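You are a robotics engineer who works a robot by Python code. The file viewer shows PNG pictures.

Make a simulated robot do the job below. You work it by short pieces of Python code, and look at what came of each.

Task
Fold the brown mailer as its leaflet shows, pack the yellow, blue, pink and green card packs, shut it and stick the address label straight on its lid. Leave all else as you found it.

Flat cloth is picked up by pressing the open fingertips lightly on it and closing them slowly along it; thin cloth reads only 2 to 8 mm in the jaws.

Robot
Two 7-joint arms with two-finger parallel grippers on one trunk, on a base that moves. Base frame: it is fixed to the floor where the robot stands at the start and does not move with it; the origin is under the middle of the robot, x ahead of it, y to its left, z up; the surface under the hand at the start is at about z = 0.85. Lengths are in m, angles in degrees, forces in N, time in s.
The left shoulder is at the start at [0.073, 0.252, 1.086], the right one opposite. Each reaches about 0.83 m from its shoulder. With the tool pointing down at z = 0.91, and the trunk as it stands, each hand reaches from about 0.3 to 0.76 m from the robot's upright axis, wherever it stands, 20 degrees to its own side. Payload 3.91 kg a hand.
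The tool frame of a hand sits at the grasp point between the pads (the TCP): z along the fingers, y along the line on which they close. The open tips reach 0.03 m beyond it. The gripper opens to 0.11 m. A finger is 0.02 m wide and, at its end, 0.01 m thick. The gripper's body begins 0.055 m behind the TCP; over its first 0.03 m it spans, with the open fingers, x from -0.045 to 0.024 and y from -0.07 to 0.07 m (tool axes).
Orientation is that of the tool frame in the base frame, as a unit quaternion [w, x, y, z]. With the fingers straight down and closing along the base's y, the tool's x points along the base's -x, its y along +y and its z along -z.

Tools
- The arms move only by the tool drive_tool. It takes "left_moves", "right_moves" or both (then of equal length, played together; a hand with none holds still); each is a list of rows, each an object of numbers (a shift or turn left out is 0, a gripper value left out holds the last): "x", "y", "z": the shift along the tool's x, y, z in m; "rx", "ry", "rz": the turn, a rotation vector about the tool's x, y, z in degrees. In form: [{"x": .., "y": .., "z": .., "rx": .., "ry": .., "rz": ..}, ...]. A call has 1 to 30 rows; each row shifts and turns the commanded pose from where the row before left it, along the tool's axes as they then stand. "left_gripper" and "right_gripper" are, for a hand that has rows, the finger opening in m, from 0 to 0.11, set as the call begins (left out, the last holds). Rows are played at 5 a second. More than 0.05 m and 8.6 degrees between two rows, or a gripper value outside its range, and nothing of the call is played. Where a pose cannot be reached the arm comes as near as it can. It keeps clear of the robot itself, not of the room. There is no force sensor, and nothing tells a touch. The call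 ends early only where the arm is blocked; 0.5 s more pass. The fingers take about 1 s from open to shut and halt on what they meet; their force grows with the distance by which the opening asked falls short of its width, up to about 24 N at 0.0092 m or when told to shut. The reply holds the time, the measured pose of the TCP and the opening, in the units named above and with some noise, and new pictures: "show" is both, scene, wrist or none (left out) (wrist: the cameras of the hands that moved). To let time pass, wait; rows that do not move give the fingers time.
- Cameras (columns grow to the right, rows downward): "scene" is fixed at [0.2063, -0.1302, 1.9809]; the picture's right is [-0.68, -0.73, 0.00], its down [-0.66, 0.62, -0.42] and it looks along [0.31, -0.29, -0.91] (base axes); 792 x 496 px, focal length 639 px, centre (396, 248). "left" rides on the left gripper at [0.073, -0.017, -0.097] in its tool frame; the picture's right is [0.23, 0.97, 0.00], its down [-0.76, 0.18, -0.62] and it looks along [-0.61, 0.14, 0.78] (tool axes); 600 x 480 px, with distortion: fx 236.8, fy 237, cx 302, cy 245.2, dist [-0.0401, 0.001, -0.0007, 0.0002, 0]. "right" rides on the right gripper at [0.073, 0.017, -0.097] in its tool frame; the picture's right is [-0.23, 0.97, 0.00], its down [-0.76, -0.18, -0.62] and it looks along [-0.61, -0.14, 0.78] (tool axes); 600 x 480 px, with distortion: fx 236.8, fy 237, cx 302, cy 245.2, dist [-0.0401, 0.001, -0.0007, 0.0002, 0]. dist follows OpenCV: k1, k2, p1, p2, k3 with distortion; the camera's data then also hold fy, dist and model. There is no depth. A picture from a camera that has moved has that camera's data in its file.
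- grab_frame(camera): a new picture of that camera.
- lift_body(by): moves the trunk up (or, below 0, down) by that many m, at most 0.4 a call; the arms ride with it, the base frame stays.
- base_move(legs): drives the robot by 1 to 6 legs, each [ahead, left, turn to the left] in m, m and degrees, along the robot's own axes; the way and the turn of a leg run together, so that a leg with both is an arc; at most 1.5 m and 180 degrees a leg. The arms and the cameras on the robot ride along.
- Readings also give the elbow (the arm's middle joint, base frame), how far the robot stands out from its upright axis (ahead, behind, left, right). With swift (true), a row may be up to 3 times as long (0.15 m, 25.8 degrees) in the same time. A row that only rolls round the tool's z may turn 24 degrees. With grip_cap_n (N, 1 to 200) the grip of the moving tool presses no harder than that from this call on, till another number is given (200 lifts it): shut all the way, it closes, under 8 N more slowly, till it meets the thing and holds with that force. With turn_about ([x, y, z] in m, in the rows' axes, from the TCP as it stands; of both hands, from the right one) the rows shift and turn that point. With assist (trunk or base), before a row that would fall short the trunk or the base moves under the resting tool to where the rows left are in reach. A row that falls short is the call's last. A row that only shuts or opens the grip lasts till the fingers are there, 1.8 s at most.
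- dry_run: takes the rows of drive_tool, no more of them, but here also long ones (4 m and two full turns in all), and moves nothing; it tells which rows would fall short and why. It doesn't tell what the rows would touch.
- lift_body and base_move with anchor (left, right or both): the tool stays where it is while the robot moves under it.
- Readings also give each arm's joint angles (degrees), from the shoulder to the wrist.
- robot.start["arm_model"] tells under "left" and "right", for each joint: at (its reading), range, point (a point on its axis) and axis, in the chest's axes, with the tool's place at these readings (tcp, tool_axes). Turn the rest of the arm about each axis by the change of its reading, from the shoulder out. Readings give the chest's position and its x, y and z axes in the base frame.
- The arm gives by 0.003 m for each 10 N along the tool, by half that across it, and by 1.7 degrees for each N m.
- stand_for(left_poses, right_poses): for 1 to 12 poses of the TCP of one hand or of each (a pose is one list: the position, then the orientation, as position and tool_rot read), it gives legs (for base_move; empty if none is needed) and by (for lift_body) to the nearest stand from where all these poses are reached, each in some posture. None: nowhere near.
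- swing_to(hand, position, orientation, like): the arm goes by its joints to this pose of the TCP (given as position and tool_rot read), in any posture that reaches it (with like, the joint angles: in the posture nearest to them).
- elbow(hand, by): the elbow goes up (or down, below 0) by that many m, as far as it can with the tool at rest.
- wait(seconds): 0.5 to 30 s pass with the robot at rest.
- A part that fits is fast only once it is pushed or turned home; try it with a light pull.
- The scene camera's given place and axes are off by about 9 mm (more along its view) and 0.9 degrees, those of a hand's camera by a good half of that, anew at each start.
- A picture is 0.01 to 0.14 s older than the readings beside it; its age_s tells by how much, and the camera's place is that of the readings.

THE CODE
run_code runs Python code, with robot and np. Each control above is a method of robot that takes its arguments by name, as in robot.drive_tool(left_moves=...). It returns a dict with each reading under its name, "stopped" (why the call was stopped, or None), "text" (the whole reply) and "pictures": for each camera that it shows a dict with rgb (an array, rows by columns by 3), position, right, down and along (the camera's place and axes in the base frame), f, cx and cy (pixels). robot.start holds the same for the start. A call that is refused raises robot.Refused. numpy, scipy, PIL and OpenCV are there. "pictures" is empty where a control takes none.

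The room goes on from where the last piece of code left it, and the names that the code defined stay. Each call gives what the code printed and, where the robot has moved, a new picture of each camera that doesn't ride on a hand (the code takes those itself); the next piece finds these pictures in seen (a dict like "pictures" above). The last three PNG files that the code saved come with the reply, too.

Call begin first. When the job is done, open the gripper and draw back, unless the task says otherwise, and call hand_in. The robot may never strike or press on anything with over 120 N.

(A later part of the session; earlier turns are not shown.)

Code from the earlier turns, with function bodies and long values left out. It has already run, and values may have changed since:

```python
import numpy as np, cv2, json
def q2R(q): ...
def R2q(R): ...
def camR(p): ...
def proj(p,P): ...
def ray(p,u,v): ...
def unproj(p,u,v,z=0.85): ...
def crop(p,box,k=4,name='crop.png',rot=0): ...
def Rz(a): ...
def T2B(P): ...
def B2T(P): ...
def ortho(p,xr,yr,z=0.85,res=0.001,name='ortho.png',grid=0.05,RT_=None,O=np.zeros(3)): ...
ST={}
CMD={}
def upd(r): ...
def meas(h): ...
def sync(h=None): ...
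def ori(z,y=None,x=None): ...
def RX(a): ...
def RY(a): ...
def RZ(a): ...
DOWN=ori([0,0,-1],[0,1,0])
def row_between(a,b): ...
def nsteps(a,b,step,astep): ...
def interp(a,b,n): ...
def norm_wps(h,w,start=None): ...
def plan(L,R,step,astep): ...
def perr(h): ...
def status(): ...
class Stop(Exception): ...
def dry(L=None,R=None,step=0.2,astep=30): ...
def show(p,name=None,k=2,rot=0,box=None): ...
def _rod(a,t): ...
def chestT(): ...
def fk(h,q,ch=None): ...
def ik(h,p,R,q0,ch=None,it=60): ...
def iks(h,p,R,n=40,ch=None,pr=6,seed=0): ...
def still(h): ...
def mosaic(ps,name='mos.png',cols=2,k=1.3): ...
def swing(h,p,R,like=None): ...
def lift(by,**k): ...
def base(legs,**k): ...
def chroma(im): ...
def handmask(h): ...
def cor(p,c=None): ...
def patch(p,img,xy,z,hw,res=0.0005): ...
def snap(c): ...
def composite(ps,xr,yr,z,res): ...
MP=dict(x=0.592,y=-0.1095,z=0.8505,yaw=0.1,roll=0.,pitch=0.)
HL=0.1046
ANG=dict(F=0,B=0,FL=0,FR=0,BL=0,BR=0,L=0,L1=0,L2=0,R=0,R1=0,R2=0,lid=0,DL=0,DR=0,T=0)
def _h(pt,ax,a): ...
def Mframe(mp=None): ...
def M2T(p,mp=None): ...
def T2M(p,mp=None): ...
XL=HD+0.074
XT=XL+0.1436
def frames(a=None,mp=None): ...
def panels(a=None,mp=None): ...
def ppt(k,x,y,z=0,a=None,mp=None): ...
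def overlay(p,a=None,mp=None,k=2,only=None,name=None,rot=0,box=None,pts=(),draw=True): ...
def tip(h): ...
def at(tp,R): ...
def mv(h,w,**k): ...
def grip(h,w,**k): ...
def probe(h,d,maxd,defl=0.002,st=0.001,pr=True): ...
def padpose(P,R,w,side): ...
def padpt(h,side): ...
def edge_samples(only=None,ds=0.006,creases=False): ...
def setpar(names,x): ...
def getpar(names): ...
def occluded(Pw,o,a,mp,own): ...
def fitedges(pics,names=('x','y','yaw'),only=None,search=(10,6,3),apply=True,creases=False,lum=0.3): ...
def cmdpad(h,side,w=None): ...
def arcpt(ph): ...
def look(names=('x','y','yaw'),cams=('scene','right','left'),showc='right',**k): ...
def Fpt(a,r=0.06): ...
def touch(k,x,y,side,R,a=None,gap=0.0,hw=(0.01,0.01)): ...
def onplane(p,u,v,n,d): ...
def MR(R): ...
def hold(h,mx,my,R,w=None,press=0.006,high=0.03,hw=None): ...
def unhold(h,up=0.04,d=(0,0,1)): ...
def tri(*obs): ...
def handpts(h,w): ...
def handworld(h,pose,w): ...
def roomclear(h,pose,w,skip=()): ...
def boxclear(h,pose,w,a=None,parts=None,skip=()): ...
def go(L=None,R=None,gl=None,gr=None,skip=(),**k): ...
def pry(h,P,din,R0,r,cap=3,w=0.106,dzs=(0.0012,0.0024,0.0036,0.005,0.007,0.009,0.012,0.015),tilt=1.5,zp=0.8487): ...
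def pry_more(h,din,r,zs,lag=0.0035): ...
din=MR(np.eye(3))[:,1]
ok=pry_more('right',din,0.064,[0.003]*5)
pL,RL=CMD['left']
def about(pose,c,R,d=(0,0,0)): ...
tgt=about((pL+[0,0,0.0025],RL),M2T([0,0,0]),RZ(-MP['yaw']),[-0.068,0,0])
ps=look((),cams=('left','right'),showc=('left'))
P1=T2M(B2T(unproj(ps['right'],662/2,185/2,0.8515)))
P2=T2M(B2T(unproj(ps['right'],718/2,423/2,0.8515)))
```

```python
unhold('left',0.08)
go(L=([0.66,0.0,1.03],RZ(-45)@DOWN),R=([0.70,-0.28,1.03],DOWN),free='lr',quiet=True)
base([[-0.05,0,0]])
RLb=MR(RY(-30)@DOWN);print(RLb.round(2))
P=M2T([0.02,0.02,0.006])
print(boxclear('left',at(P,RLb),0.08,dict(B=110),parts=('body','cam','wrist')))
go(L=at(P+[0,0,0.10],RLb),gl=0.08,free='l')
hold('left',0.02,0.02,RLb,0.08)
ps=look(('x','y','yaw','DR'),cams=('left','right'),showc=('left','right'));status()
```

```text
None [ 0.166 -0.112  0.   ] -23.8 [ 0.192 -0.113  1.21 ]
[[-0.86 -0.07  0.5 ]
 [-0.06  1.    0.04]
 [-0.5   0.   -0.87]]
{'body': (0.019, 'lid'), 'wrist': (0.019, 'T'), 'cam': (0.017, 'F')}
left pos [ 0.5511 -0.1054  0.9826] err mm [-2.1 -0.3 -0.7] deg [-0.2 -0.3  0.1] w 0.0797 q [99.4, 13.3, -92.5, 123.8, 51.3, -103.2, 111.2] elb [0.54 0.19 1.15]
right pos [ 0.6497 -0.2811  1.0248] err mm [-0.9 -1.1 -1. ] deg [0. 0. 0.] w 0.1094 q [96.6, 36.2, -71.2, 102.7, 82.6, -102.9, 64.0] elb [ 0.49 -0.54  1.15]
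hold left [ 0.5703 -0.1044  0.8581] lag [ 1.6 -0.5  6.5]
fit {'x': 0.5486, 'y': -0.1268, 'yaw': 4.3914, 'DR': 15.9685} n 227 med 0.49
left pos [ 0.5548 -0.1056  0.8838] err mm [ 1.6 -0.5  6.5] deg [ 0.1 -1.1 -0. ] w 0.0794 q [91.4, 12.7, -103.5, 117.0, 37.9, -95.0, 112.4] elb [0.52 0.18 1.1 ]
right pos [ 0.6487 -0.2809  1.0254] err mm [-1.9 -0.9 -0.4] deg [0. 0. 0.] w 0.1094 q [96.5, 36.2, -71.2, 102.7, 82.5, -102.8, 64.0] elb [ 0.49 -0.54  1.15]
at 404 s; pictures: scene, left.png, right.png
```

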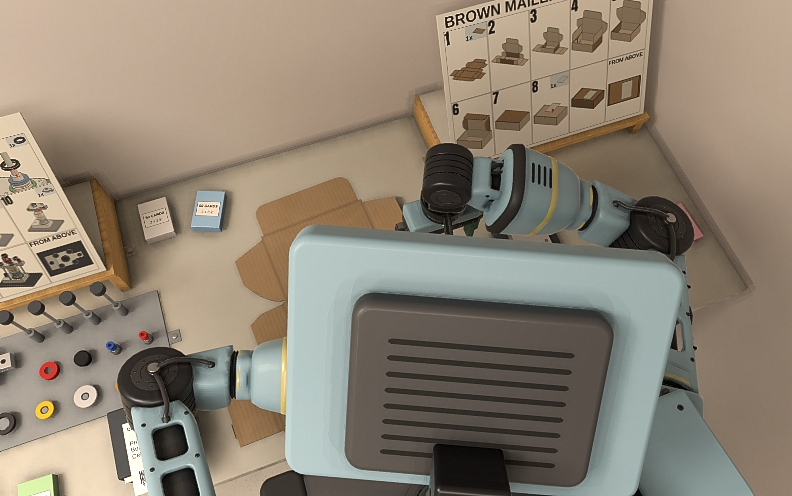

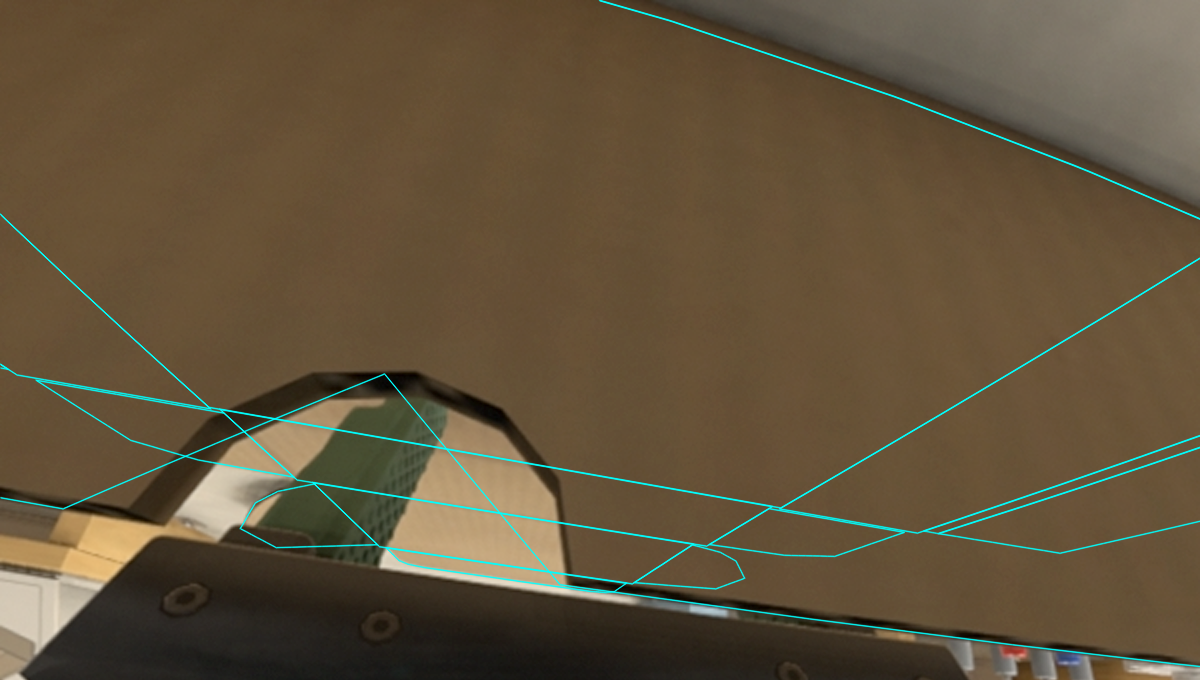

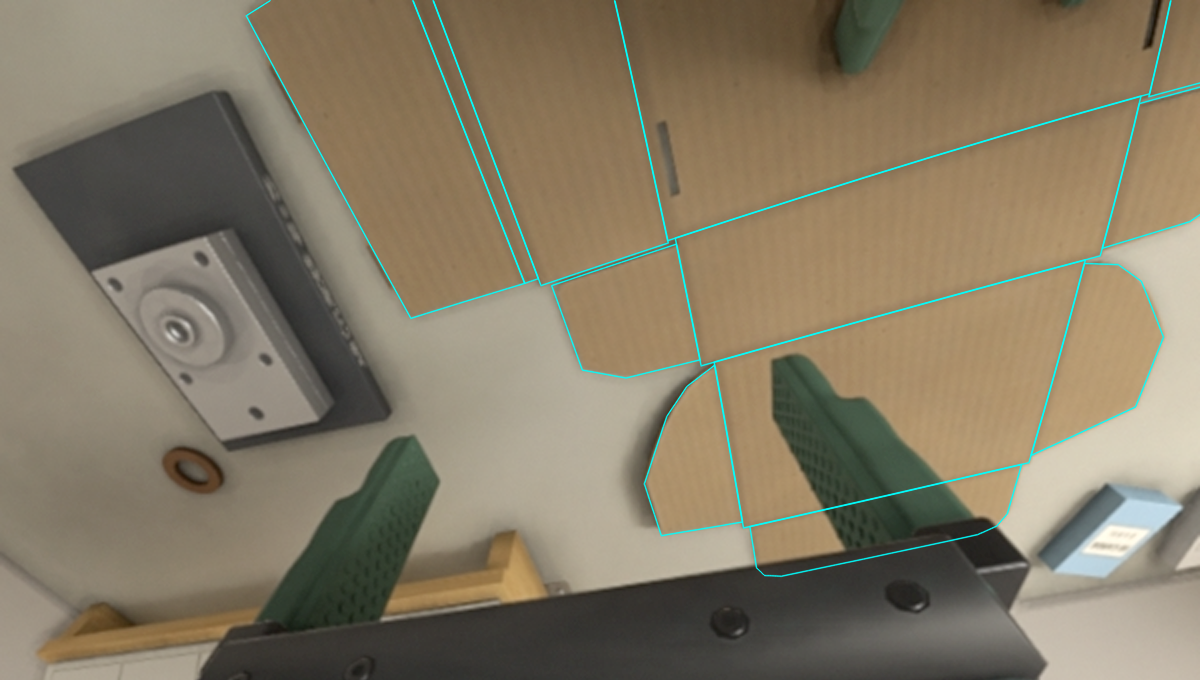

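```python
def lidpose(b,lam,x,y,z,w,roll=None,sw=0):
    T=frames(dict(B=b,lid=0))['lid'];P=(T@np.array([x,y,z,1.]))[:3]
    R=MR(RY(-(b if roll is None else roll))@RZ(sw)@RX(lam)@DOWN)
    return padpose(P,R,w,-1)
w=0.05
seq=[(0,40,0.222,-0.180,0.03,0,-10),(0,40,0.222,-0.178,0.0085,0,-10),(0,40,0.222,-0.156,0.0085,0,-10),
     (8,45,0.222,-0.154,0.012,8,-10),(16,55,0.22,-0.148,0.014,16,-10),(25,68,0.215,-0.135,0.012,25,-10),(35,80,0.21,-0.115,0.004,33,-10),(45,86,0.205,-0.097,-0.001,42,-8),
     (60,88,0.2,-0.095,-0.001,53,-5),(75,90,0.2,-0.095,-0.001,64,0),(90,90,0.2,-0.095,-0.001,75,0)]
WP=[lidpose(b,l,x,y,z,w,r,s_) for b,l,x,y,z,r,s_ in seq]
for s_,q in zip(seq,WP): print(s_,q[0].round(3),roomclear('right',q,w),boxclear('right',q,w,dict(B=s_[0]),parts=('body','cam','wrist')))
print(dry(R=WP))
```

```text
(0, 40, 0.222, -0.18, 0.03, 0, -10) [ 0.784 -0.289  0.92 ] (0.0083, 'standR0', np.str_('body')) {'body': (0.104, 'DR'), 'wrist': (0.134, 'DR'), 'cam': (0.142, 'BR')}
(0, 40, 0.222, -0.178, 0.0085, 0, -10) [ 0.784 -0.287  0.899] (-0.001, 'standR0', np.str_('body')) {'body': (0.087, 'DR'), 'wrist': (0.115, 'DR'), 'cam': (0.121, 'BR')}
(0, 40, 0.222, -0.156, 0.0085, 0, -10) [ 0.782 -0.265  0.899] (0.0093, 'standR0', np.str_('body')) {'body': (0.073, 'DR'), 'wrist': (0.103, 'DR'), 'cam': (0.117, 'BR')}
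(8, 45, 0.222, -0.154, 0.012, 8, -10) [ 0.773 -0.267  0.922] (0.0206, 'standR0', np.str_('body')) {'body': (0.074, 'DR'), 'wrist': (0.105, 'DR'), 'cam': (0.117, 'BR')}
(16, 55, 0.22, -0.148, 0.014, 16, -10) [ 0.758 -0.269  0.941] (0.0268, 'standR0', np.str_('body')) {'body': (0.07, 'DR'), 'wrist': (0.101, 'DR'), 'cam': (0.109, 'BR')}
(25, 68, 0.215, -0.135, 0.012, 25, -10) [ 0.739 -0.266  0.952] (0.033, 'standR0', np.str_('body')) {'body': (0.056, 'DR'), 'wrist': (0.088, 'DR'), 'cam': (0.086, 'R2')}
(35, 80, 0.21, -0.115, 0.004, 33, -10) [ 0.722 -0.254  0.955] (0.0024, 'plate', np.str_('wrist')) {'body': (0.034, 'DR'), 'wrist': (0.065, 'DR'), 'cam': (0.056, 'R2')}
(45, 86, 0.205, -0.097, -0.001, 42, -8) [ 0.704 -0.24   0.961] (-0.0098, 'plate', np.str_('wrist')) {'body': (0.021, 'DR'), 'wrist': (0.048, 'DR'), 'cam': (0.039, 'R2')}
(60, 88, 0.2, -0.095, -0.001, 53, -5) [ 0.673 -0.242  0.974] (0.0017, 'plate', np.str_('wrist')) {'body': (0.018, 'DR'), 'wrist': (0.046, 'DR'), 'cam': (0.038, 'R2')}
(75, 90, 0.2, -0.095, -0.001, 64, 0) [ 0.643 -0.245  0.984] (0.0211, 'plate', np.str_('wrist')) {'body': (0.015, 'DR'), 'wrist': (0.044, 'DR'), 'cam': (0.041, 'R2')}
(90, 90, 0.2, -0.095, -0.001, 75, 0) [ 0.608 -0.248  0.984] (0.0212, 'plate', np.str_('wrist')) {'body': (0.015, 'DR'), 'wrist': (0.044, 'DR'), 'cam': (0.033, 'R2')}
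every row is in reach
at 404 s; pictures: scene
```

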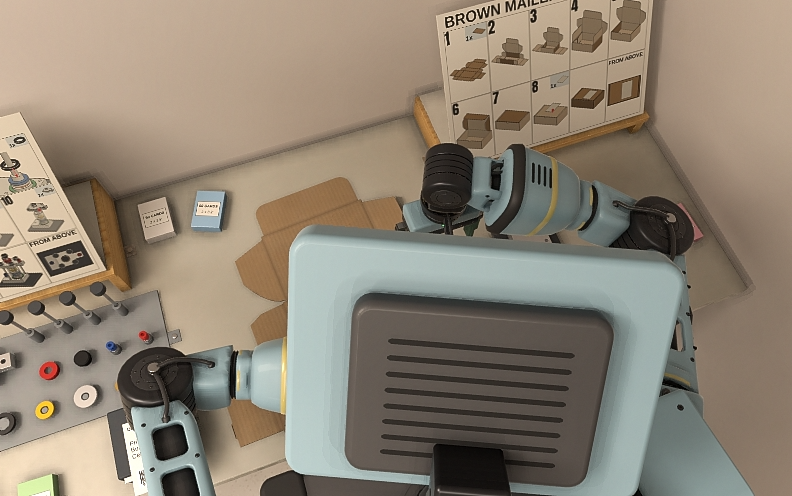

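```python
seq=[(0,36,0.217,-0.180,0.03,0,-18),(0,36,0.217,-0.177,0.008,0,-18),(0,36,0.219,-0.157,0.008,0,-18),
     (8,42,0.219,-0.154,0.012,8,-14),(16,52,0.219,-0.148,0.014,16,-6),(25,64,0.217,-0.137,0.012,25,3),(35,76,0.213,-0.118,0.004,35,12),(45,84,0.207,-0.100,-0.001,45,18),
     (60,88,0.2,-0.097,-0.001,58,18),(75,90,0.2,-0.097,-0.001,70,18),(90,90,0.2,-0.097,-0.001,82,18)]
WP=[lidpose(b,l,x,y,z,w,r,s_) for b,l,x,y,z,r,s_ in seq]
for s_,q in zip(seq,WP): print(s_,q[0].round(3),roomclear('right',q,w),boxclear('right',q,w,dict(B=s_[0]),parts=('body','cam','wrist')))
go(R=[(WP[0][0]+[-0.02,0,0.05],WP[0][1]),WP[0]],gr=w,free='r',fix=True)
go(R=WP[1],free='r',fix=True,step=0.01,quiet=True);print(padpt('right',-1))
go(R=WP[2],step=0.005)
ps=look((),cams=('right',))
```

```text
(0, 36, 0.217, -0.18, 0.03, 0, -18) [ 0.779 -0.287  0.92 ] (0.0156, 'standR0', np.str_('body')) {'body': (0.104, 'DR'), 'wrist': (0.133, 'DR'), 'cam': (0.142, 'BR')}
(0, 36, 0.217, -0.177, 0.008, 0, -18) [ 0.779 -0.284  0.898] (0.0062, 'standR0', np.str_('body')) {'body': (0.085, 'DR'), 'wrist': (0.113, 'DR'), 'cam': (0.12, 'BR')}
(0, 36, 0.219, -0.157, 0.008, 0, -18) [ 0.78  -0.264  0.898] (0.0187, 'standR0', np.str_('body')) {'body': (0.073, 'DR'), 'wrist': (0.103, 'DR'), 'cam': (0.12, 'BR')}
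(8, 42, 0.219, -0.154, 0.012, 8, -14) [ 0.77  -0.266  0.922] (0.0226, 'standR0', np.str_('body')) {'body': (0.074, 'DR'), 'wrist': (0.105, 'DR'), 'cam': (0.118, 'BR')}
(16, 52, 0.219, -0.148, 0.014, 16, -6) [ 0.758 -0.267  0.941] (0.0326, 'standR0', np.str_('body')) {'body': (0.071, 'DR'), 'wrist': (0.102, 'DR'), 'cam': (0.113, 'BR')}
(25, 64, 0.217, -0.137, 0.012, 25, 3) [ 0.744 -0.265  0.955] (0.0278, 'standR1', np.str_('body')) {'body': (0.056, 'DR'), 'wrist': (0.09, 'DR'), 'cam': (0.103, 'BR')}
(35, 76, 0.213, -0.118, 0.004, 35, 12) [ 0.73  -0.254  0.963] (0.0334, 'standR1', np.str_('body')) {'body': (0.028, 'DR'), 'wrist': (0.064, 'DR'), 'cam': (0.086, 'BR')}
(45, 84, 0.207, -0.1, -0.001, 45, 18) [ 0.713 -0.24   0.971] (0.0406, 'standR1', np.str_('wrist')) {'body': (0.014, 'DR'), 'wrist': (0.041, 'DR'), 'cam': (0.073, 'BR')}
(60, 88, 0.2, -0.097, -0.001, 58, 18) [ 0.678 -0.242  0.982] (0.0513, 'plate', np.str_('cam')) {'body': (0.01, 'DR'), 'wrist': (0.037, 'DR'), 'cam': (0.067, 'BR')}
(75, 90, 0.2, -0.097, -0.001, 70, 18) [ 0.645 -0.245  0.99 ] (0.0487, 'plate', np.str_('cam')) {'body': (0.008, 'DR'), 'wrist': (0.038, 'DR'), 'cam': (0.068, 'BR')}
(90, 90, 0.2, -0.097, -0.001, 82, 18) [ 0.609 -0.248  0.99 ] (0.0425, 'plate', np.str_('cam')) {'body': (0.009, 'DR'), 'wrist': (0.038, 'DR'), 'cam': (0.069, 'BR')}
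left pos [ 0.5547 -0.1056  0.8838] err mm [ 1.5 -0.6  6.5] deg [ 0.1 -1.1 -0.1] w 0.0794 q [91.4, 12.7, -103.5, 117.0, 37.9, -95.1, 112.5] elb [0.52 0.18 1.1 ]
right pos [ 0.7792 -0.2884  0.9191] err mm [-0.2 -1.3 -1.2] deg [ 0.3 -0.2 -0.2] w 0.0503 q [79.2, 33.3, -59.4, 70.2, 89.7, -68.6, 38.8] elb [ 0.47 -0.53  1.07]
[ 0.77759039 -0.28527414  0.85935823]
left pos [ 0.5548 -0.1057  0.8838] err mm [ 1.7 -0.6  6.5] deg [ 0.1 -1.1 -0. ] w 0.0794 q [91.4, 12.7, -103.5, 117.0, 37.9, -95.1, 112.5] elb [0.52 0.18 1.1 ]
right pos [ 0.7801 -0.2634  0.8977] err mm [ 0.5  0.6 -0.6] deg [-0.3  0.5 -0.2] w 0.0504 q [78.1, 29.7, -60.3, 68.1, 87.5, -67.0, 39.7] elb [ 0.48 -0.51  1.06]
at 410 s; pictures: scene, right.png
```

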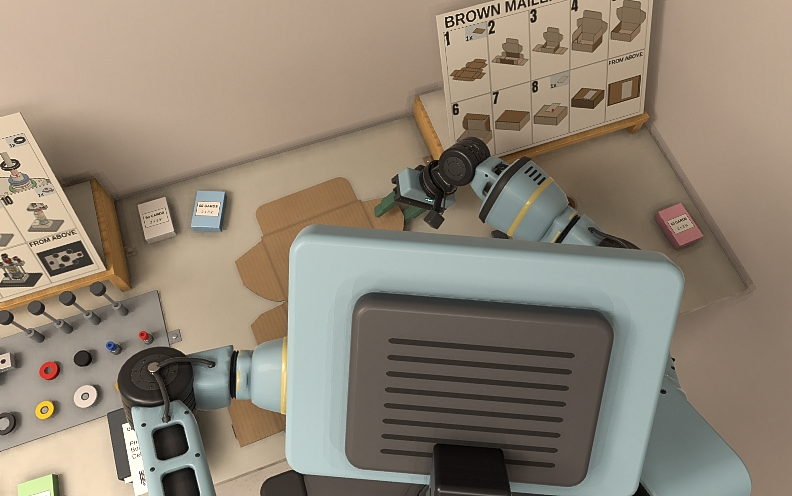

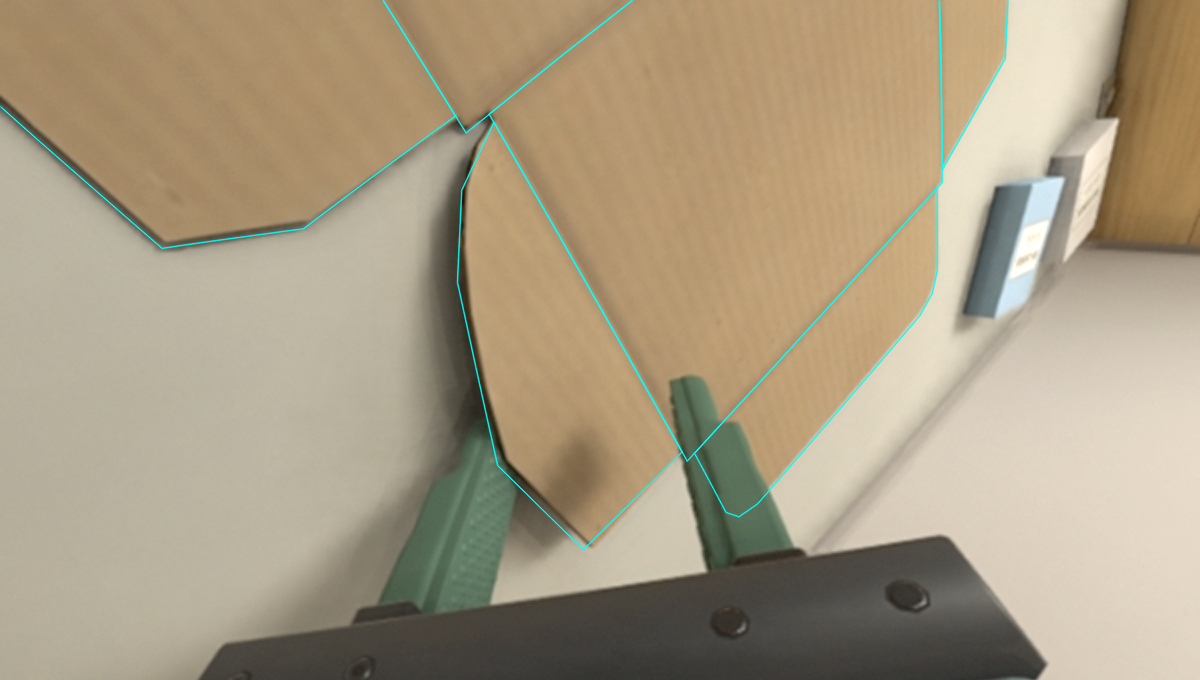

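```python
go(R=WP[3:6],step=0.008,astep=4)
ANG['B']=22;ANG['DR']=22
ps=look(('B','lid','DR'),cams=('right','scene'),showc=('right',),search=(20,10,5,3))
```

```text
left pos [ 0.5548 -0.1057  0.8838] err mm [ 1.7 -0.6  6.5] deg [ 0.2 -0.9  0.2] w 0.0794 q [91.4, 12.7, -103.4, 117.1, 38.0, -95.2, 112.5] elb [0.52 0.18 1.1 ]
right pos [ 0.7438 -0.2661  0.9553] err mm [-0.1 -0.9 -0.1] deg [-0.2  0.2 -0.1] w 0.0507 q [66.6, 34.3, -43.8, 73.3, 112.5, -67.8, -9.9] elb [ 0.44 -0.54  1.02]
fit {'B': 12.2337, 'lid': 3.2704, 'DR': 54.3353} n 279 med 0.50
at 413 s; pictures: scene, right.png
```

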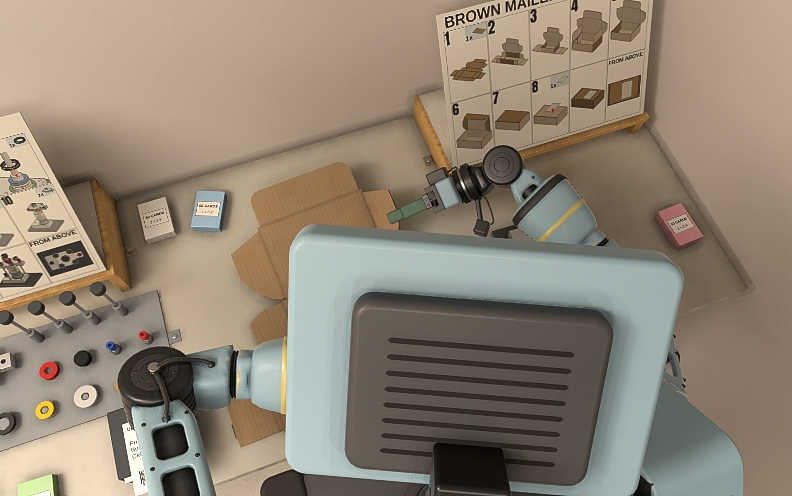

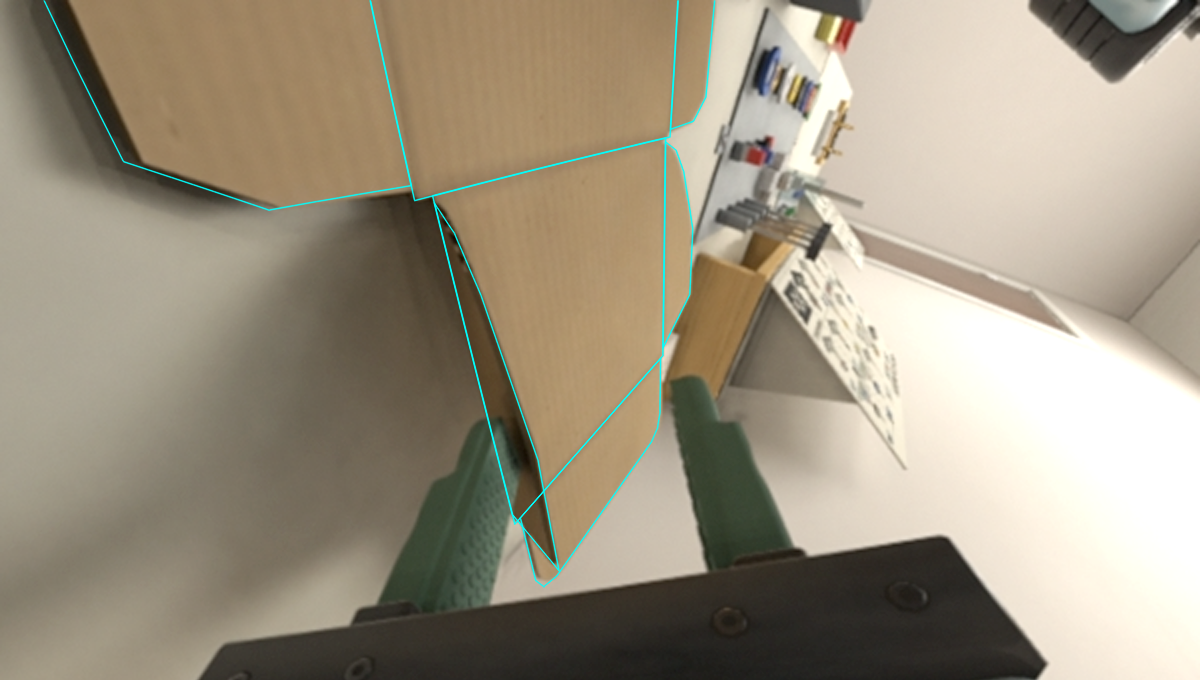

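```python
s2=[(17,64,0.215,-0.122,0.008,20,3),(12,64,0.213,-0.108,0.0,16,5),(12,64,0.212,-0.093,-0.001,14,8)]
W2=[lidpose(b,l,x,y,z,w,r,s_) for b,l,x,y,z,r,s_ in s2]
for s_,q in zip(s2,W2): print(s_,q[0].round(3),roomclear('right',q,w))
go(R=W2,step=0.006,astep=4)
ANG['DR']=35
ps=look(('x','y','yaw','B','lid','DR'),cams=('right','scene'),showc=('right',),search=(20,10,5,3))
```

```text
(17, 64, 0.215, -0.122, 0.008, 20, 3) [ 0.754 -0.249  0.934] (0.0203, 'standR1', np.str_('body'))
(12, 64, 0.213, -0.108, 0.0, 16, 5) [ 0.759 -0.235  0.915] (0.016, 'standR1', np.str_('wrist'))
(12, 64, 0.212, -0.093, -0.001, 14, 8) [ 0.759 -0.22   0.914] (0.0078, 'standR1', np.str_('wrist'))
left pos [ 0.5548 -0.1057  0.8838] err mm [ 1.7 -0.6  6.5] deg [ 0.2 -0.9  0.3] w 0.0794 q [91.4, 12.7, -103.4, 117.0, 37.9, -95.2, 112.5] elb [0.52 0.18 1.1 ]
right pos [ 0.7577 -0.2191  0.9146] err mm [-1.4  0.7  0.4] deg [-0.4  0.3  0. ] w 0.0509 q [73.0, 22.0, -48.7, 53.3, 111.1, -76.6, -10.4] elb [ 0.48 -0.47  1.03]
fit {'x': 0.5509, 'y': -0.1252, 'yaw': 4.4495, 'B': -0.0152, 'lid': 19.0364, 'DR': 41.7354} n 166 med 0.69
at 416 s; pictures: scene, right.png
```

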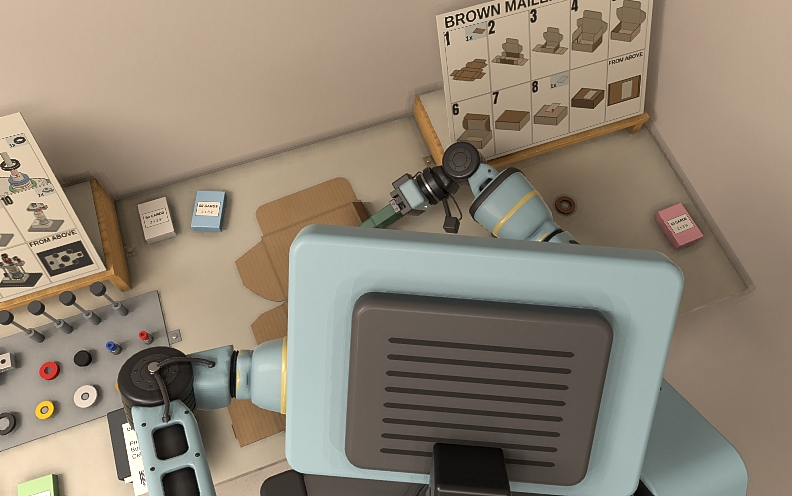

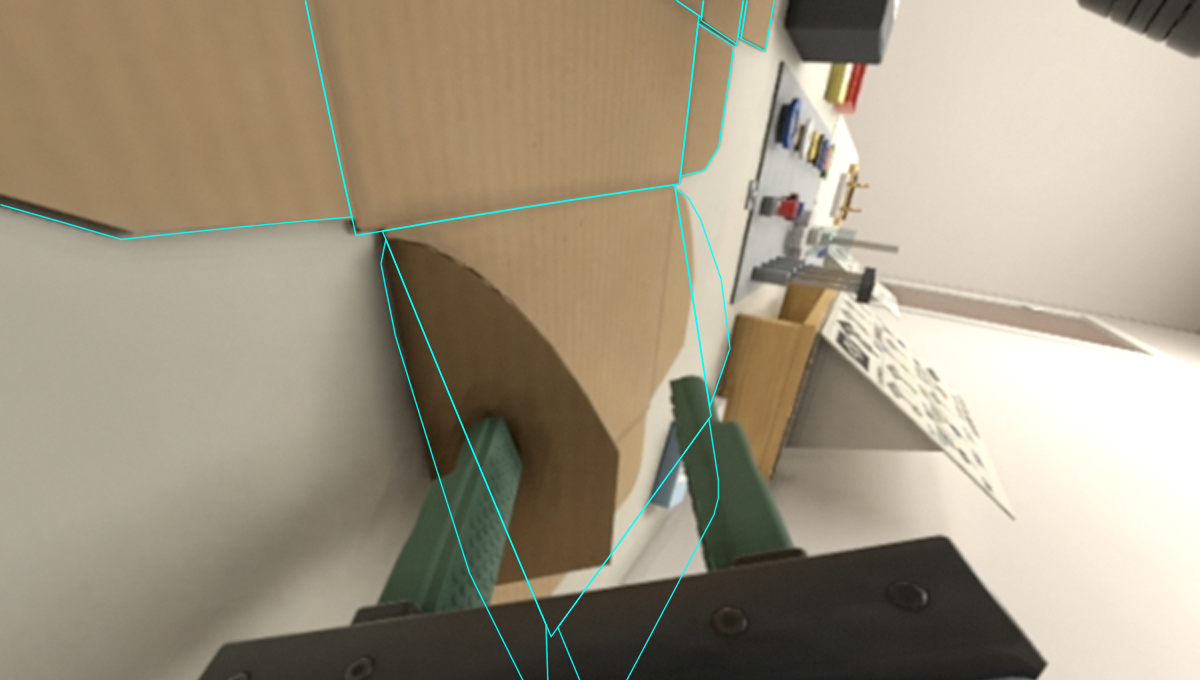

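```python
q=lidpose(0,50,0.213,-0.165,0.05,w,0,-8)
go(R=[(CMD['right'][0]+[-0.003,-0.03,0.005],None),q,(q[0]+[-0.01,0.02,0.05],MR(RX(25)@DOWN))],step=0.02)
ANG.update(B=0,lid=0,DR=70)
ps=look(('x','y','yaw','DR'),cams=('right','scene'),showc=('right',),search=(20,10,5,3))
def pinchpose(k,x,y,d,a=None,flip=False):
    """tips at flat coords (x,y) on panel k; d = finger direction in flat coords"""
    T=frames(a)[k];P=(T@np.array([x,y,0,1.]))[:3];z=T[:3,:3]@np.array([d[0],d[1],0.]);n=T[:3,2]*(-1 if flip else 1)
    return at(P,ori(z,n))
dd=(-np.sin(np.radians(10)),np.cos(np.radians(10)))
for b,l in [(0,0),(30,0),(60,-5),(85,-15),(104,-28)]:
    a=dict(B=b,lid=l,DR=60);q=pinchpose('DR',0.222,-HL-0.014,dd,a)
    print(b,q[0].round(3),q[1][:,0].round(2),roomclear('right',q,0.03),boxclear('right',q,0.0,a,parts=('body','cam','wrist')))
print(dry(R=[pinchpose('DR',0.222,-HL-0.014,dd,dict(B=b,lid=l,DR=60)) for b,l in [(0,0),(30,0),(60,-5),(85,-15),(104,-28)]]))
```

```text
left pos [ 0.5548 -0.1057  0.8838] err mm [ 1.7 -0.6  6.5] deg [ 0.2 -1.1 -0.1] w 0.0794 q [91.2, 12.6, -103.6, 116.8, 37.8, -95.0, 112.5] elb [0.52 0.18 1.1 ]
right pos [ 0.7662 -0.2572  0.9901] err mm [0.6 2.9 0.4] deg [ 0.   0.2 -0.1] w 0.0503 q [91.6, 27.1, -64.9, 67.7, 90.4, -86.1, 32.3] elb [ 0.51 -0.49  1.12]
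fit {'x': 0.5482, 'y': -0.1257, 'yaw': 4.4105, 'DR': 74.8906} n 284 med 0.47
0 [ 0.784 -0.234  0.889] [-0.98 -0.16  0.15] (0.0137, 'standR3', np.str_('wrist')) {'body': (0.033, 'DR'), 'wrist': (0.062, 'DR'), 'cam': (0.086, 'DR')}
30 [ 0.745 -0.237  0.961] [-0.92 -0.16 -0.36] (0.0834, 'standR1', np.str_('body')) {'body': (0.033, 'DR'), 'wrist': (0.062, 'DR'), 'cam': (0.086, 'DR')}
60 [ 0.683 -0.242  1.002] [-0.68 -0.14 -0.72] (0.1343, 'bench', np.str_('finger')) {'body': (0.033, 'DR'), 'wrist': (0.062, 'DR'), 'cam': (0.086, 'DR')}
85 [ 0.63  -0.246  1.013] [-0.47 -0.12 -0.87] (0.1168, 'bench', np.str_('cam')) {'body': (0.033, 'DR'), 'wrist': (0.062, 'DR'), 'cam': (0.053, 'FR')}
104 [ 0.596 -0.249  1.009] [-0.38 -0.12 -0.92] (0.1003, 'bench', np.str_('cam')) {'body': (0.033, 'DR'), 'wrist': (0.062, 'DR'), 'cam': (0.033, 'FR')}
every row is in reach
at 419 s; pictures: scene, right.png
```

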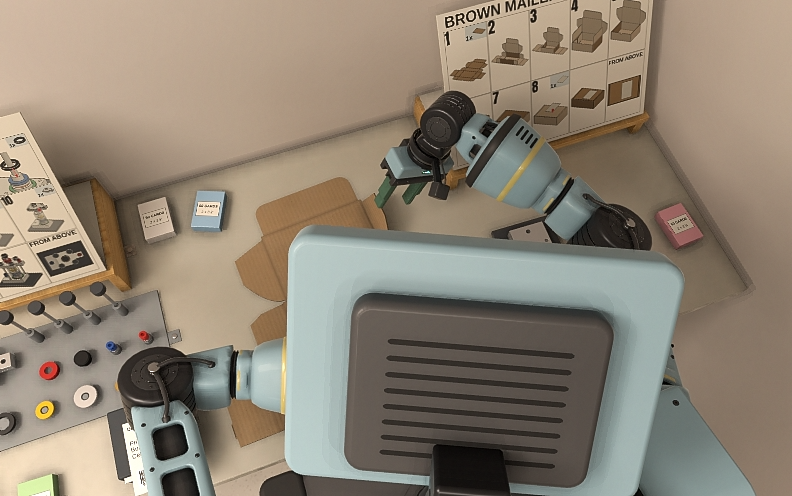

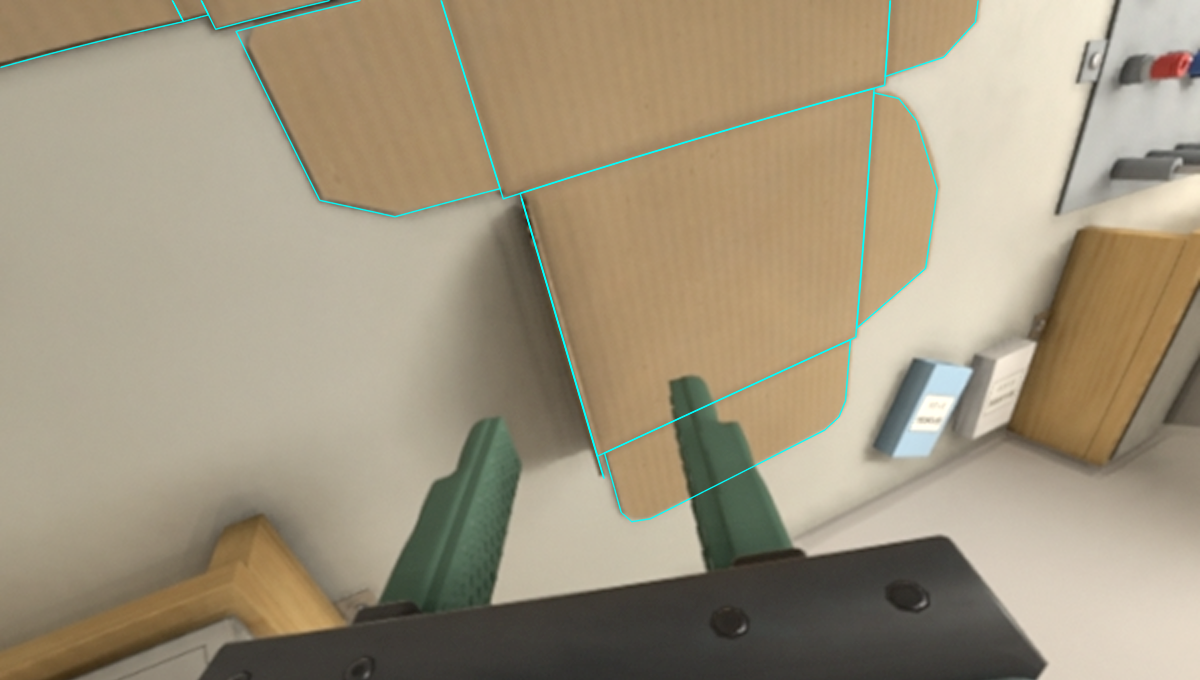

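```python
def pp(b,l,d,back=0):
    q=pinchpose('DR',0.225,-HL-0.018,dd,dict(B=b,lid=l,DR=d));return (q[0]-q[1][:,2]*back,q[1])
go(R=pp(0,0,72,0.06),gr=0.026,free='r',fix=True,quiet=True)
go(R=pp(0,0,72),free='r',fix=True,step=0.015,quiet=True)
grip('right',0.0,grip_cap_n=200);print(ST['right_width'])
go(R=[pp(b,0,72-b*0.2) for b in range(5,46,5)])
ANG.update(B=45,DR=63)
ps=look(('x','y','yaw','B','lid'),cams=('right','scene'),showc=('right','scene'))
```

```text
0.0024
left pos [ 0.5545 -0.106   0.8835] err mm [ 1.3 -1.   6.2] deg [ 0.2 -1.1 -0.1] w 0.0794 q [91.5, 12.6, -103.4, 117.0, 37.9, -95.1, 112.4] elb [0.52 0.18 1.09]
right pos [ 0.711  -0.2413  0.9908] err mm [-0.8 -1.6 -1.2] deg [ 0.3 -0.2  0.1] w 0.002 q [81.7, 44.9, -67.1, 109.0, 62.7, -57.3, 43.4] elb [ 0.44 -0.58  1.09]
fit {'x': 0.5485, 'y': -0.1262, 'yaw': 4.2637, 'B': 43.9204, 'lid': 1.6408} n 230 med 0.40
at 425 s; pictures: scene, right.png, scene.png
```

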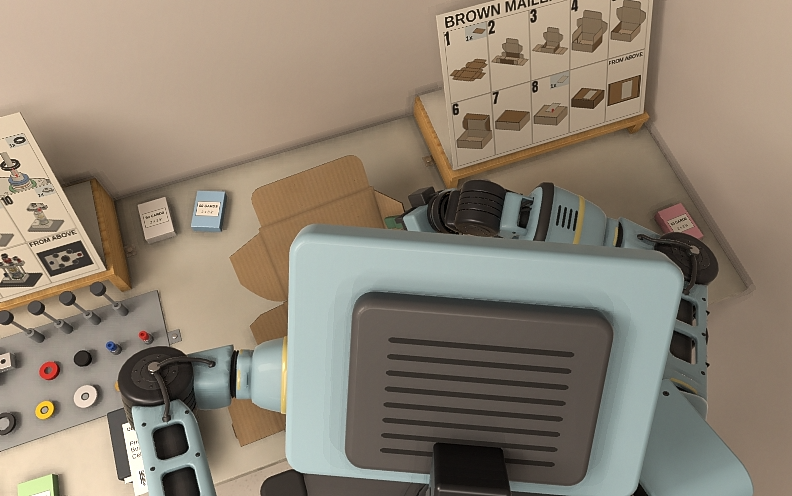

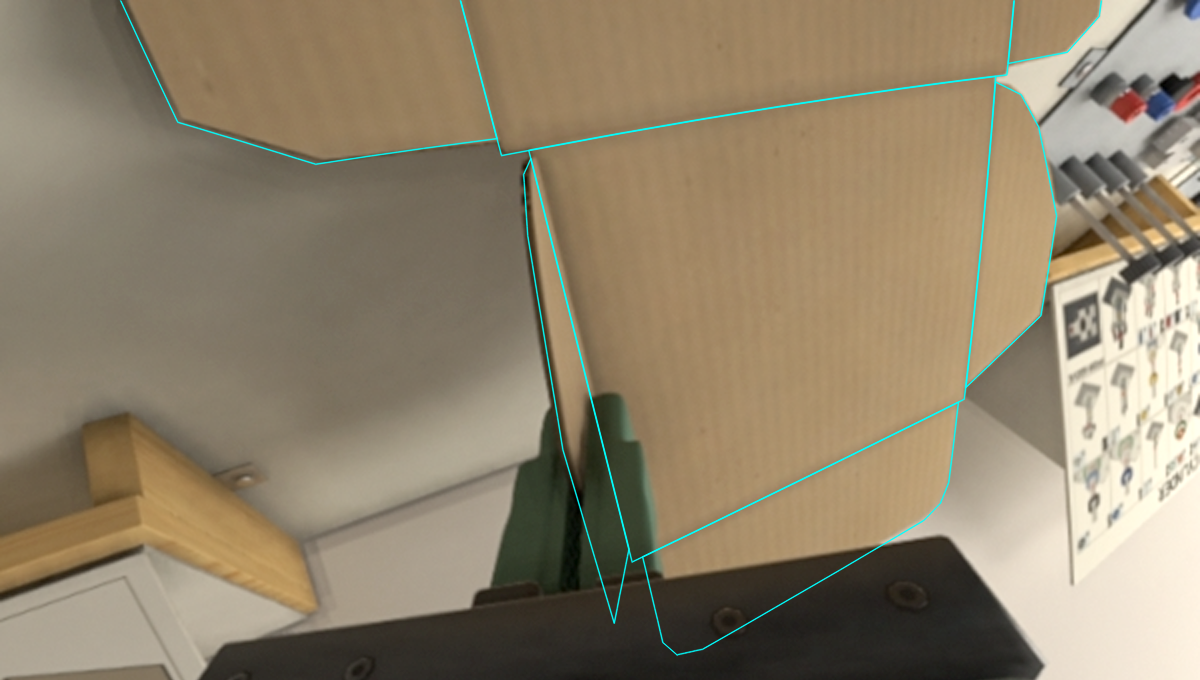

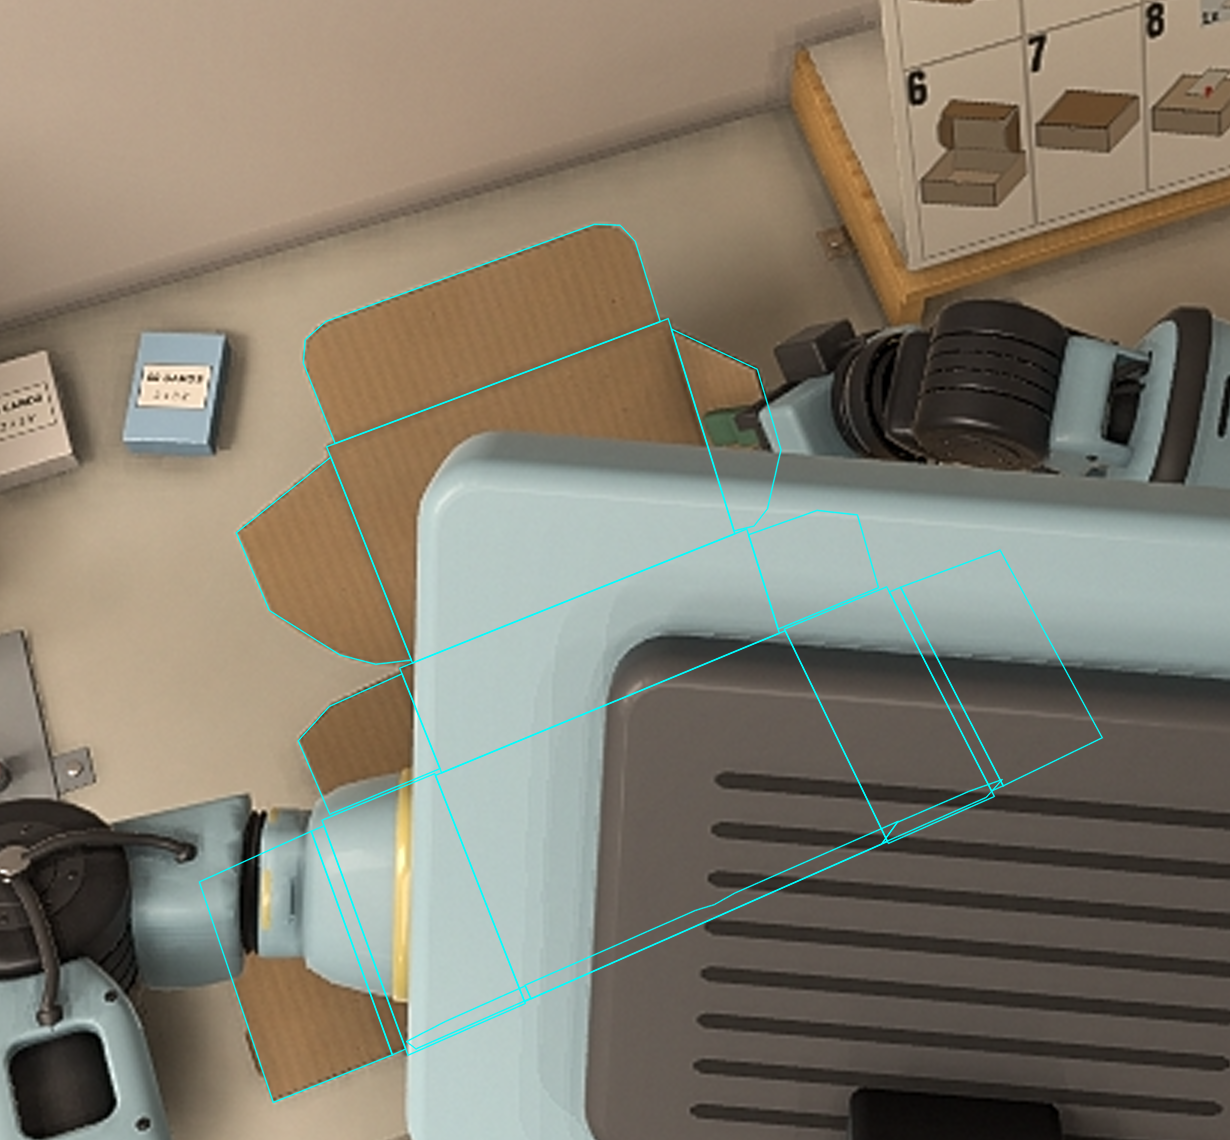

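```python
go(R=[pp(b,-(b-45)*20/45,63-(b-45)*0.3) for b in range(50,91,5)])
ANG.update(B=90,lid=-20,DR=49.5)
ps=look(('x','y','yaw','B','lid'),cams=('right','scene'),showc=('right',))
```

```text
left pos [ 0.553  -0.1074  0.8836] err mm [-0.2 -2.3  6.3] deg [-0.  -0.8 -0.9] w 0.0793 q [91.5, 12.7, -103.5, 117.3, 38.0, -94.7, 112.1] elb [0.52 0.18 1.09]
right pos [ 0.6295 -0.2579  1.0149] err mm [ 3.2 -1.7 -0.4] deg [-0.3 -1.  -0.1] w 0.0023 q [65.6, 62.5, -62.6, 130.4, 41.5, -30.4, 42.2] elb [ 0.35 -0.64  1.09]
fit {'x': 0.5475, 'y': -0.1277, 'yaw': 3.5584, 'B': 83.1651, 'lid': -11.2049} n 221 med 0.48
at 427 s; pictures: scene, right.png
```

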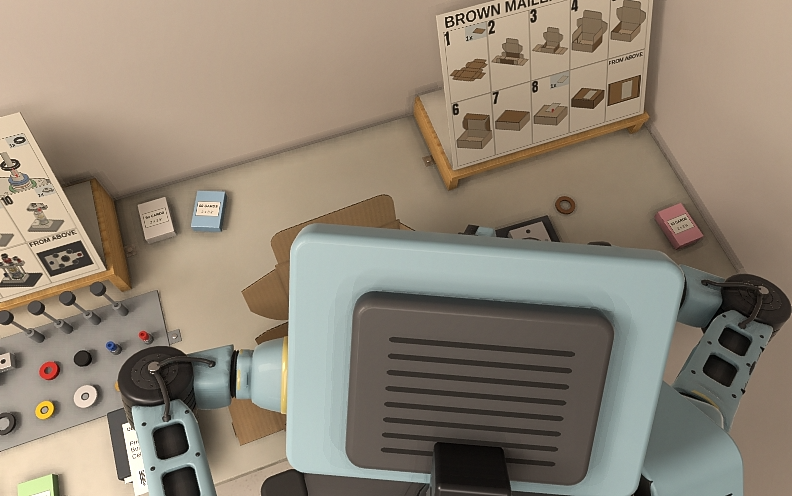

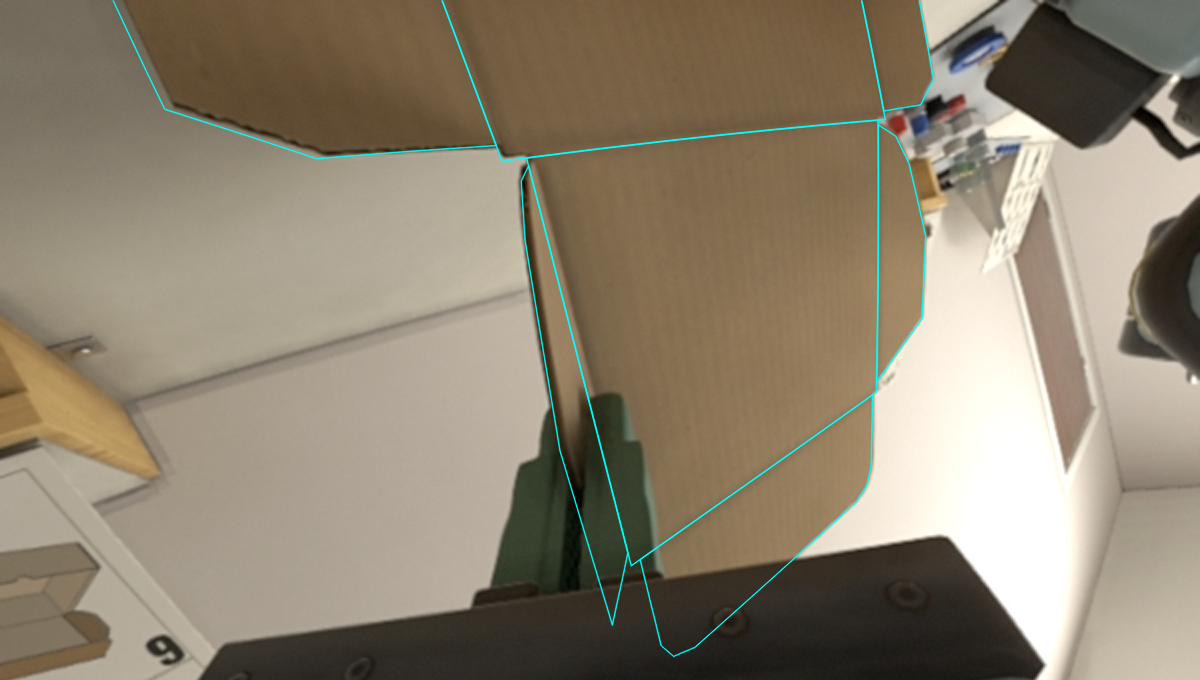

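```python
W3=[pp(b,-14-(b-85)*0.15,49-(b-85)*0.3) for b in range(90,121,5)]
print(dry(R=W3))
for q in W3[::3]: print(roomclear('right',q,0.0),boxclear('right',q,0.0,dict(B=115,lid=-18),parts=('body','cam','wrist')))
print(boxclear('left',meas('left'),0.08,dict(B=118,lid=-15)))
go(R=W3[:5])
ANG.update(B=105,lid=-12,DR=42)
ps=look(('x','y','yaw','B','lid'),cams=('right','scene'),showc=('right',))
```

```text
every row is in reach
(0.0951, 'plate', np.str_('cam')) {'body': (0.001, 'DR'), 'wrist': (0.038, 'DR'), 'cam': (0.044, 'DR')}
(0.0702, 'plate', np.str_('cam')) {'body': (0.017, 'DR'), 'wrist': (0.051, 'DR'), 'cam': (0.027, 'FR')}
(0.0367, 'bench', np.str_('cam')) {'body': (0.044, 'FR'), 'wrist': (0.063, 'FR'), 'cam': (0.017, 'FR')}
{'body': (0.013, 'lid'), 'finger': (0.001, 'base'), 'wrist': (0.028, 'F'), 'cam': (0.016, 'F')}
left pos [ 0.5519 -0.1098  0.8828] err mm [-1.3 -4.8  5.5] deg [-0.1 -0.7 -0.6] w 0.0792 q [91.5, 12.5, -103.4, 117.1, 38.1, -94.8, 112.2] elb [0.52 0.18 1.09]
right pos [ 0.5719 -0.2679  1.002 ] err mm [ 2.2 -1.2 -0.1] deg [-0.5 -0.8 -0. ] w 0.0023 q [34.2, 66.3, -44.8, 134.7, 8.8, -8.8, 43.4] elb [ 0.27 -0.66  1.06]
fit {'x': 0.546, 'y': -0.1287, 'yaw': 2.509, 'B': 102.7407, 'lid': -8.2712} n 178 med 0.50
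at 429 s; pictures: scene, right.png
```

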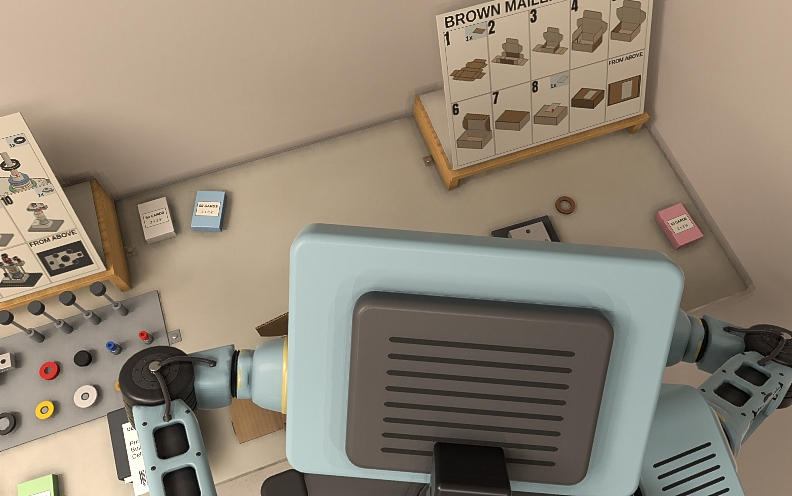

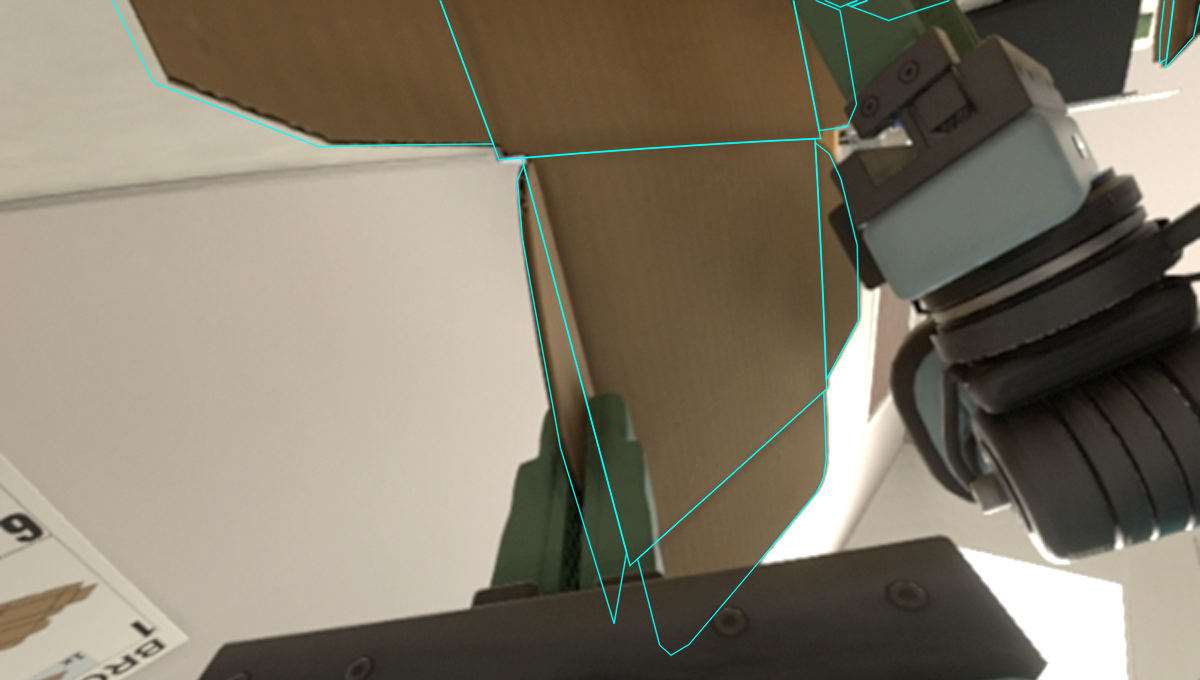

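```python
W3=[pp(b,-7,42) for b in (106,111,116)]
print(boxclear('left',meas('left'),0.08,dict(B=116,lid=-7)))
print(boxclear('right',W3[-1],0.0,dict(B=116,lid=-7,DR=42)))
go(R=W3,step=0.008)
ANG.update(B=115,lid=-7,DR=42)
ps=look(('x','y','yaw','B','lid'),cams=('right','scene'),showc=('right',))
upd(robot.wait(seconds=18));status()
```

```text
{'body': (0.01, 'lid'), 'finger': (0.0, 'base'), 'wrist': (0.014, 'T'), 'cam': (0.015, 'F')}
{'body': (0.029, 'FR'), 'finger': (0.0, 'DR'), 'wrist': (0.046, 'FR'), 'cam': (0.009, 'FR')}
left pos [ 0.5522 -0.11    0.8828] err mm [-1.  -5.   5.5] deg [-0.  -0.9 -0.7] w 0.0791 q [91.4, 12.4, -103.5, 117.0, 38.0, -94.7, 112.1] elb [0.52 0.18 1.09]
right pos [ 0.5391 -0.27    0.9874] err mm [ 2.8 -0.7  1.8] deg [-0.8 -0.1 -0.2] w 0.0024 q [7.0, 54.5, -24.8, 134.0, -8.4, 2.0, 33.3] elb [ 0.19 -0.63  1.  ]
fit {'x': 0.5476, 'y': -0.1274, 'yaw': 1.1058, 'B': 109.4893, 'lid': -0.5059} n 185 med 0.85
left pos [ 0.5523 -0.11    0.8827] err mm [-0.9 -4.9  5.4] deg [ 0.  -1.  -0.8] w 0.0794 q [91.5, 12.4, -103.5, 117.0, 38.0, -94.8, 112.1] elb [0.52 0.18 1.09]
right pos [ 0.5387 -0.2699  0.9875] err mm [ 2.3 -0.7  1.9] deg [-0.7  0.  -0.4] w 0.0024 q [6.9, 54.5, -24.7, 134.1, -8.3, 1.9, 33.3] elb [ 0.19 -0.63  1.  ]
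at 448 s; pictures: scene, right.png
```

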